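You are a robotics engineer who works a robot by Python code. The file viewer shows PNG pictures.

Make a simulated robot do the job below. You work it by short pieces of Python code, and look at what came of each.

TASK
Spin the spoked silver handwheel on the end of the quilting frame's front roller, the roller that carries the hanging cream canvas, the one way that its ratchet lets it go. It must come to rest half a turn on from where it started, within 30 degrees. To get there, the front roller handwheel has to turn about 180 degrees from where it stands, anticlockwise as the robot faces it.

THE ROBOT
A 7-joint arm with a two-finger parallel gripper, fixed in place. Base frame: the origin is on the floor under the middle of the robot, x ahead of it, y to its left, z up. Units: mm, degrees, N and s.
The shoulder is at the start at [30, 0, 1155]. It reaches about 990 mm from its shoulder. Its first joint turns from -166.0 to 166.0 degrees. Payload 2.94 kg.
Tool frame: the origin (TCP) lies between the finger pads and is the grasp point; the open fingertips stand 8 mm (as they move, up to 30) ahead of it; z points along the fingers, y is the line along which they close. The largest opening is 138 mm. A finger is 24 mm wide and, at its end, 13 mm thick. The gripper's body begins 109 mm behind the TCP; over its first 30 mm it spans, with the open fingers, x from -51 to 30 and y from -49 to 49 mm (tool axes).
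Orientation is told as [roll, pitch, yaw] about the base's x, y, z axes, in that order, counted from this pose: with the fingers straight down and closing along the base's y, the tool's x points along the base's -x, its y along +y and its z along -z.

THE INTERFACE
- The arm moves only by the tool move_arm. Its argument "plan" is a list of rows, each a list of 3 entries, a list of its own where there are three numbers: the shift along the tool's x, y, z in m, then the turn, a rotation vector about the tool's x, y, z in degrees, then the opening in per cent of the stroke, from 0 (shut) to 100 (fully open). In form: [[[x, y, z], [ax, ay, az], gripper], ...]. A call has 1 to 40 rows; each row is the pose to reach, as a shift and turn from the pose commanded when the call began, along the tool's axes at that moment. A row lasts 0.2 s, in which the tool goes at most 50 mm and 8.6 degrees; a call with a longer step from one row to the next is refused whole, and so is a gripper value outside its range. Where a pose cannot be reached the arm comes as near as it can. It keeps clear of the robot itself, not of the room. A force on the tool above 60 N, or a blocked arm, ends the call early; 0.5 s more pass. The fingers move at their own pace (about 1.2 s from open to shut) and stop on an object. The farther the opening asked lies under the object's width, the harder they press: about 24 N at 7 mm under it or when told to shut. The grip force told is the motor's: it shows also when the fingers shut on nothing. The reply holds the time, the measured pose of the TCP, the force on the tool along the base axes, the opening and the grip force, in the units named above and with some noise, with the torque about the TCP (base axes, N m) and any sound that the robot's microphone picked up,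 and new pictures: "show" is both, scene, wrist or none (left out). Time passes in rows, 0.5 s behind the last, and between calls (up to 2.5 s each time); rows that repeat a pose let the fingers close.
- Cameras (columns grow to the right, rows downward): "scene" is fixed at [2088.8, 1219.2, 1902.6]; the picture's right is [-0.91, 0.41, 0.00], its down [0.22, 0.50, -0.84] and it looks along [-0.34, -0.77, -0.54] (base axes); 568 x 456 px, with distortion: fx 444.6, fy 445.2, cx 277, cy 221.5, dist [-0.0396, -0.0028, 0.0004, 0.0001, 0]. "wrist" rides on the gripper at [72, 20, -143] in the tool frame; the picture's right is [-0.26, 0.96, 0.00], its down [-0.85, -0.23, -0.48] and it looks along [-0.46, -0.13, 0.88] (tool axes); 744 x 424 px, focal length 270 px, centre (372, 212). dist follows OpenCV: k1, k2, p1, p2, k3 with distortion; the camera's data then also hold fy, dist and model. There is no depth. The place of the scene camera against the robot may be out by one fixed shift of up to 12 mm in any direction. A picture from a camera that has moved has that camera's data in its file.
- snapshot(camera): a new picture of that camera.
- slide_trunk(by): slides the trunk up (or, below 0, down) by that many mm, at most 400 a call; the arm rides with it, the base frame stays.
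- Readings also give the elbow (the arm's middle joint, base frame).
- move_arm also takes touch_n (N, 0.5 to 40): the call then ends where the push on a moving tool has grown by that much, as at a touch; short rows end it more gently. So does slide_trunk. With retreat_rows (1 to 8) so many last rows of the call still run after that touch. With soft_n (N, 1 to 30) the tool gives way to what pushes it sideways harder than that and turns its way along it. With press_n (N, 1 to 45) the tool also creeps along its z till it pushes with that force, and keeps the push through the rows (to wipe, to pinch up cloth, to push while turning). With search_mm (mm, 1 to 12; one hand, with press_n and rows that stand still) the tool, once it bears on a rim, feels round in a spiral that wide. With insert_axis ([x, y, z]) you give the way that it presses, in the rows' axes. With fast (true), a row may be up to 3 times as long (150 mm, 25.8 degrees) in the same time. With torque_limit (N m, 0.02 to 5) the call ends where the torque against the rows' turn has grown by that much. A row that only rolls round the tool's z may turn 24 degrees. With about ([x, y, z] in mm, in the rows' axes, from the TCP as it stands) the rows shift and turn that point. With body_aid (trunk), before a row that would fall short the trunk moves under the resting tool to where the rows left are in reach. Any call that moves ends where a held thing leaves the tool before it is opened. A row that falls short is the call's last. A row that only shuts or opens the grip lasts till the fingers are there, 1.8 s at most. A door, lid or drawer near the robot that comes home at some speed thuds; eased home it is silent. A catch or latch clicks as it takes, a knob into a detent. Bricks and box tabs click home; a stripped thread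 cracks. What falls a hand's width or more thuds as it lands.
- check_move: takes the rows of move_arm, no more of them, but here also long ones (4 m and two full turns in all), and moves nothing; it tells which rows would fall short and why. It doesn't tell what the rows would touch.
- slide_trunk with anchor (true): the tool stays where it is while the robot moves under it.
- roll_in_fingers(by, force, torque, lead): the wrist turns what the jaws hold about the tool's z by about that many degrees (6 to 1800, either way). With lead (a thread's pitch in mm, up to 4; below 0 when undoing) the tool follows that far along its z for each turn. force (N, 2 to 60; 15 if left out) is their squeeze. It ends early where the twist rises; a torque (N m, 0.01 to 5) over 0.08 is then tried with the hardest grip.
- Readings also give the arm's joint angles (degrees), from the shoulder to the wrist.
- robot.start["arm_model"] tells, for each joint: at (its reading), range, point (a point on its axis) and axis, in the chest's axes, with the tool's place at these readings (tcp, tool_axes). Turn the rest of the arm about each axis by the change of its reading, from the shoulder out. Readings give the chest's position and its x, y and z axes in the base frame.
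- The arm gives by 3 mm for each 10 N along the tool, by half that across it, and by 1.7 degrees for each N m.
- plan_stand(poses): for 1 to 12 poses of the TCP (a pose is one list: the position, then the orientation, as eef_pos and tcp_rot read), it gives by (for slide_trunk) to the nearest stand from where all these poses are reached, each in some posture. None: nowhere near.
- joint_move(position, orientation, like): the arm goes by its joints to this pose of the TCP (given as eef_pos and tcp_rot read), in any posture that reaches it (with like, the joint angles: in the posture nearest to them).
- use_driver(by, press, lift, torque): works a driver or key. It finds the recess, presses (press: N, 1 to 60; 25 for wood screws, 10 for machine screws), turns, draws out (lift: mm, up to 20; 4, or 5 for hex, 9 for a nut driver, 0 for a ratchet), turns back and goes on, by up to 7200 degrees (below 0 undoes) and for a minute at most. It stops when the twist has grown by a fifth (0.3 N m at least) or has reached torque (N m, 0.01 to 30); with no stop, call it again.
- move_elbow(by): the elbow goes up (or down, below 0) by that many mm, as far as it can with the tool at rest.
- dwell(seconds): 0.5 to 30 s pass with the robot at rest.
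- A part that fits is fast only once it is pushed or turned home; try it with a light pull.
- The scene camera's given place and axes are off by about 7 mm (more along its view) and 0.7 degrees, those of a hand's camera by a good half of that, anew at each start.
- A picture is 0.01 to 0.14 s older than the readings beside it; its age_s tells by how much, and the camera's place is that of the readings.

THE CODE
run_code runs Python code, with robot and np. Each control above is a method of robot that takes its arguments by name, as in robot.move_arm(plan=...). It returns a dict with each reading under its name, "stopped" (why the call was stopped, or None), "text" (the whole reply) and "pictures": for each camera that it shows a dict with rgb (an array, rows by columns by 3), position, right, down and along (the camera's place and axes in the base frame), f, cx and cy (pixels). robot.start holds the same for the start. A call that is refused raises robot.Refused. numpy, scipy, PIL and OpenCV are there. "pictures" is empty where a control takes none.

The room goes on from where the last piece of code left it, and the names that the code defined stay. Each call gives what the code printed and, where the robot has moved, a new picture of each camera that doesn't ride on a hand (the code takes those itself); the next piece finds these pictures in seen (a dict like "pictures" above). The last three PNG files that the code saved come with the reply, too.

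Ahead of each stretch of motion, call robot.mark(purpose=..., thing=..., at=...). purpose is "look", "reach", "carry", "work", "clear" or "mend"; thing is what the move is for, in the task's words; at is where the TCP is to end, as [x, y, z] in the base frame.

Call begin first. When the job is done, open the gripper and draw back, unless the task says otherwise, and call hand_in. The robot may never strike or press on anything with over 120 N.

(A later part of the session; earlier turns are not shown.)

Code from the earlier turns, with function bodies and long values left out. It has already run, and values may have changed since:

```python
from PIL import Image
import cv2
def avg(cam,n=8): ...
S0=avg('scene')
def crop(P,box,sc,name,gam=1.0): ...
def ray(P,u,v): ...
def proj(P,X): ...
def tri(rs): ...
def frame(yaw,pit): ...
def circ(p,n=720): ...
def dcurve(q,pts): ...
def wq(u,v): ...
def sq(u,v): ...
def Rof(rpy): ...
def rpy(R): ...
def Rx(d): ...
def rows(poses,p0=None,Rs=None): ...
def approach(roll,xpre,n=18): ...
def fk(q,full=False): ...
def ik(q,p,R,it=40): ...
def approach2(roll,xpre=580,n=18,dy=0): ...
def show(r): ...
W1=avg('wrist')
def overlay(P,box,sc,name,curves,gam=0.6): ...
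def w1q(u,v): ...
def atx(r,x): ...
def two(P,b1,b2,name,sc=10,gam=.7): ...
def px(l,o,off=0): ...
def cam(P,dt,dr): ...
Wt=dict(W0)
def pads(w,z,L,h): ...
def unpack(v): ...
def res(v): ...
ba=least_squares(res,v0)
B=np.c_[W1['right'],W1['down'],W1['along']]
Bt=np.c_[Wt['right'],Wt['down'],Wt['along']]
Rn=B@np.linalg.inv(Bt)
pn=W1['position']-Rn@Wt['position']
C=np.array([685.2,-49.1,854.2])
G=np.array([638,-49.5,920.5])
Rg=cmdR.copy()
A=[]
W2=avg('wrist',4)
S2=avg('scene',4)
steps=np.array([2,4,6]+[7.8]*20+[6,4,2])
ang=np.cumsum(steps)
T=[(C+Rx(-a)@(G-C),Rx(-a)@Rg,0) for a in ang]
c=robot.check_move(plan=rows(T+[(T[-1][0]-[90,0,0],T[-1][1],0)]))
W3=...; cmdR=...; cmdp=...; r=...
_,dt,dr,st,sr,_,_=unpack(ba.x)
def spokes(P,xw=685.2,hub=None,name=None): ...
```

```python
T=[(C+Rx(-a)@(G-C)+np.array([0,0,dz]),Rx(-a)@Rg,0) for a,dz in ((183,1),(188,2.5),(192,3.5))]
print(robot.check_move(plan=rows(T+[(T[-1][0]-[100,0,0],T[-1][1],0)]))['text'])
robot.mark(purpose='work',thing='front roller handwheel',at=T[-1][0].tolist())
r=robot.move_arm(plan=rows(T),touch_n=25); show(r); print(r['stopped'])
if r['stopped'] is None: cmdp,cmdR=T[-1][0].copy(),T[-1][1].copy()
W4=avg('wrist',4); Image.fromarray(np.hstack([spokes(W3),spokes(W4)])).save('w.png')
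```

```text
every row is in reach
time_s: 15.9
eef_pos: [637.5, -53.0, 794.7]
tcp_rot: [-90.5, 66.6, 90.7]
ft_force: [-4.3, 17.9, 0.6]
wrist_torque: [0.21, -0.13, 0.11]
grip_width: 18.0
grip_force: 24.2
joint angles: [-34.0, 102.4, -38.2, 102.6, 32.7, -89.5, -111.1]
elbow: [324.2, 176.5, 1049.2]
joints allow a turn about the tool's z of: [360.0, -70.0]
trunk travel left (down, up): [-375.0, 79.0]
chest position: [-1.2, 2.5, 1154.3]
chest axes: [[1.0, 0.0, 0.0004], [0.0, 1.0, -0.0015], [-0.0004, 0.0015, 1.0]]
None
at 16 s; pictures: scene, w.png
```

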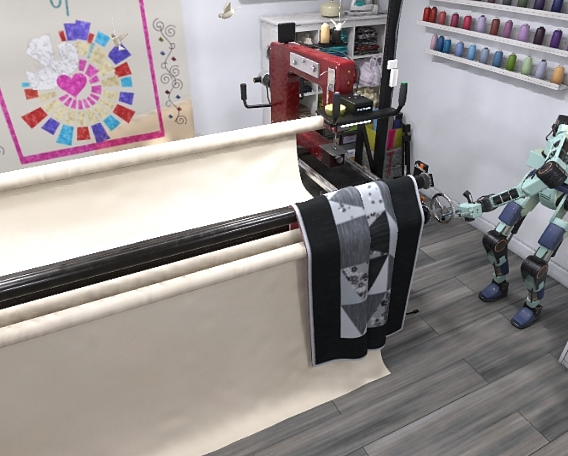

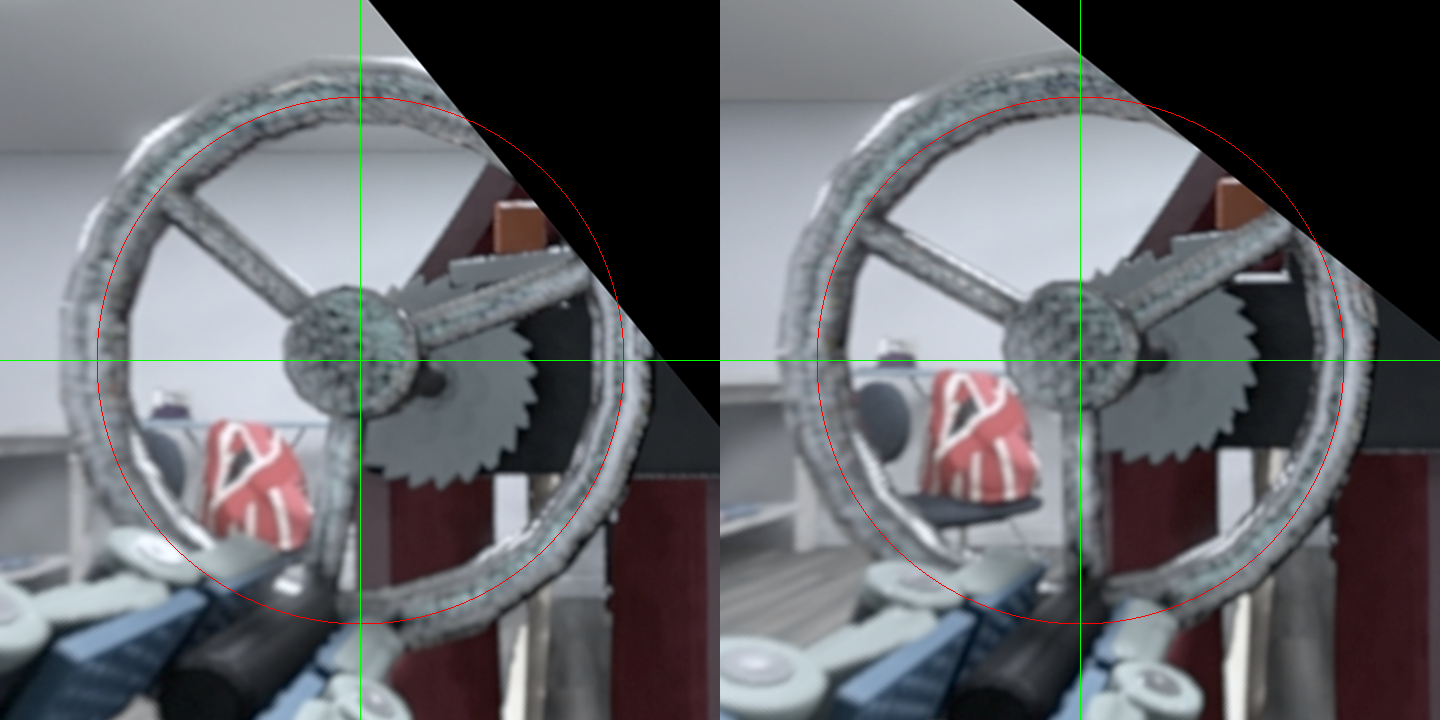

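```python
Pu=cmdp+np.array([0,7,0.]); Ru=cmdR
T=[(Pu,Ru,0),(Pu,Ru,35)]+[(Pu-np.array([d,0,0.]),Ru,g) for d,g in((8,50),(26,65),(50,80),(74,95),(92,100),(100,100))]
print(robot.check_move(plan=rows(T))['text'])
robot.mark(purpose='clear',thing='front roller handwheel',at=T[-1][0].tolist())
r=robot.move_arm(plan=rows(T)); show(r); print(r['stopped'])
cmdp,cmdR=T[-1][0].copy(),T[-1][1].copy()
W5=avg('wrist',4); Image.fromarray(np.hstack([spokes(W1),spokes(W5)])).save('w.png')
S5=avg('scene',6)
a=crop(S0,(280,130,520,390),3,'s.png',.8); b=crop(S5,(280,130,520,390),3,'s.png',.8)
Image.fromarray(np.hstack([np.array(a),np.array(b)])).save('s.png')
```

```text
every row is in reach
time_s: 19.0
eef_pos: [538.5, -53.9, 792.6]
tcp_rot: [-90.0, 67.0, 89.9]
ft_force: [0.3, 0.4, -0.1]
wrist_torque: [-0.02, 0.05, 0.01]
grip_width: 138.0
grip_force: 0.0
joint angles: [-37.4, 104.2, -30.9, 115.6, 39.4, -101.7, -108.1]
elbow: [310.0, 195.0, 1038.5]
joints allow a turn about the tool's z of: [310.0, -80.0]
trunk travel left (down, up): [-375.0, 79.0]
chest position: [0.1, 0.7, 1155.0]
chest axes: [[1.0, 0.0, 0.0], [0.0, 1.0, 0.0], [0.0, 0.0, 1.0]]
None
at 19 s; pictures: scene, w.png, s.png
```

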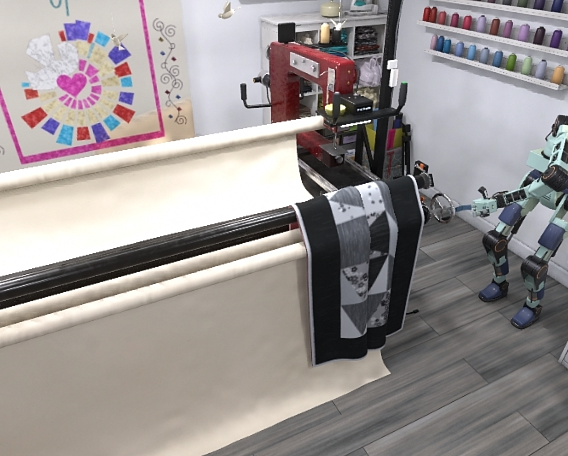

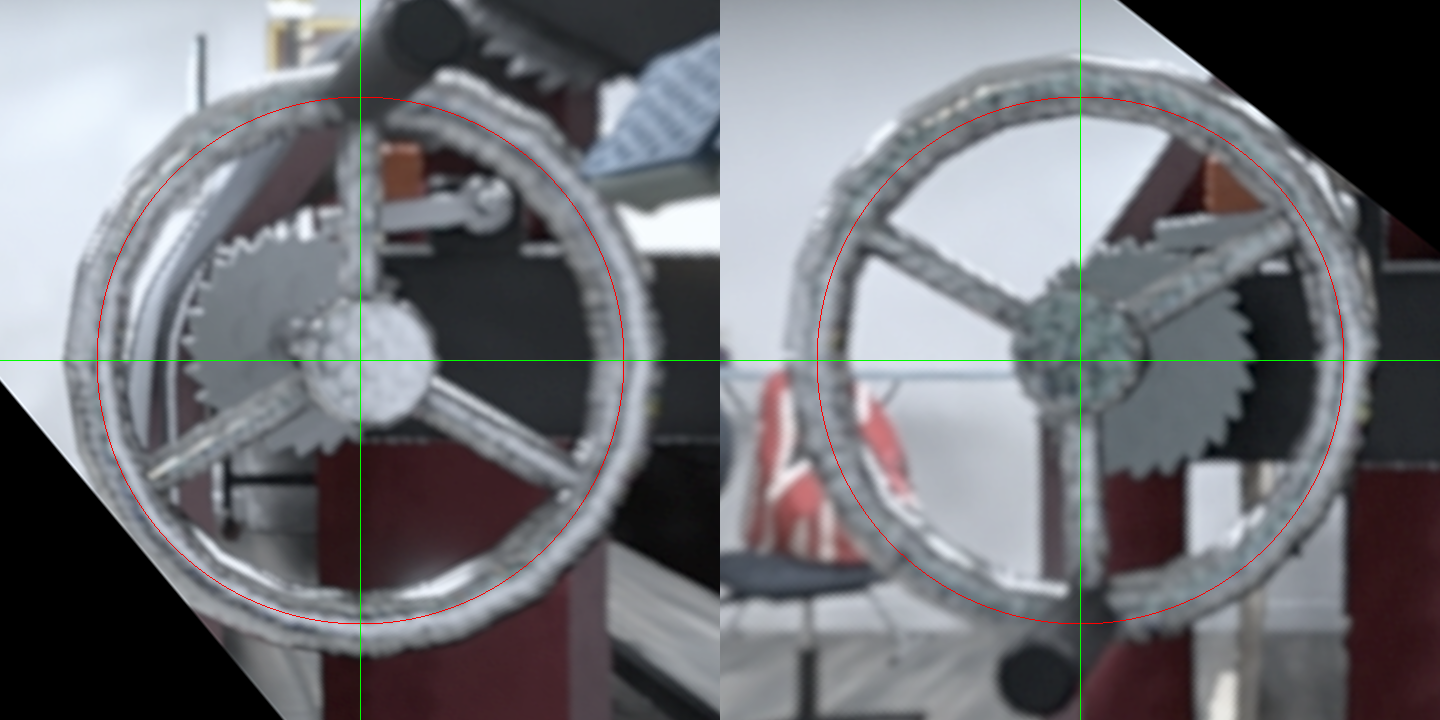

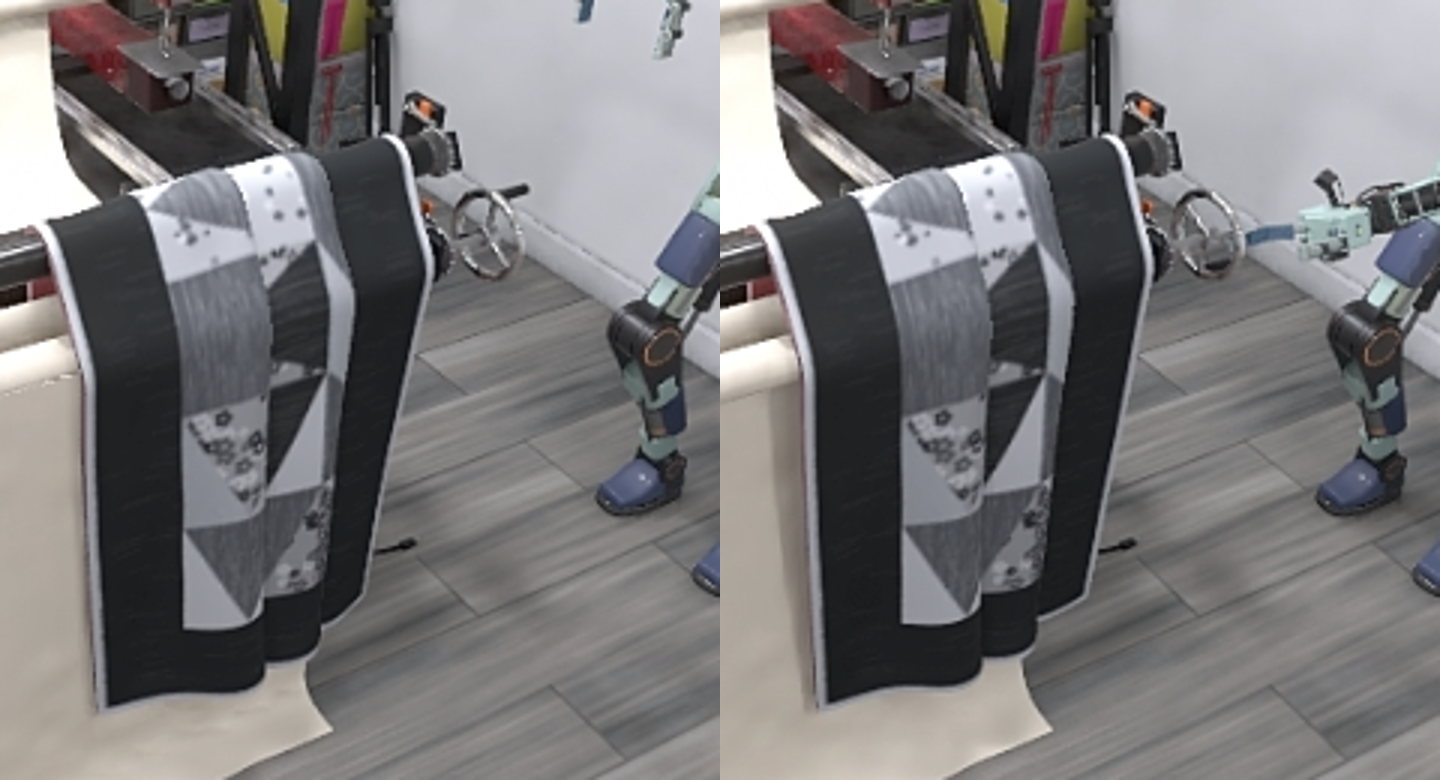

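Request:
hand_in()

```text
Handed in.
```

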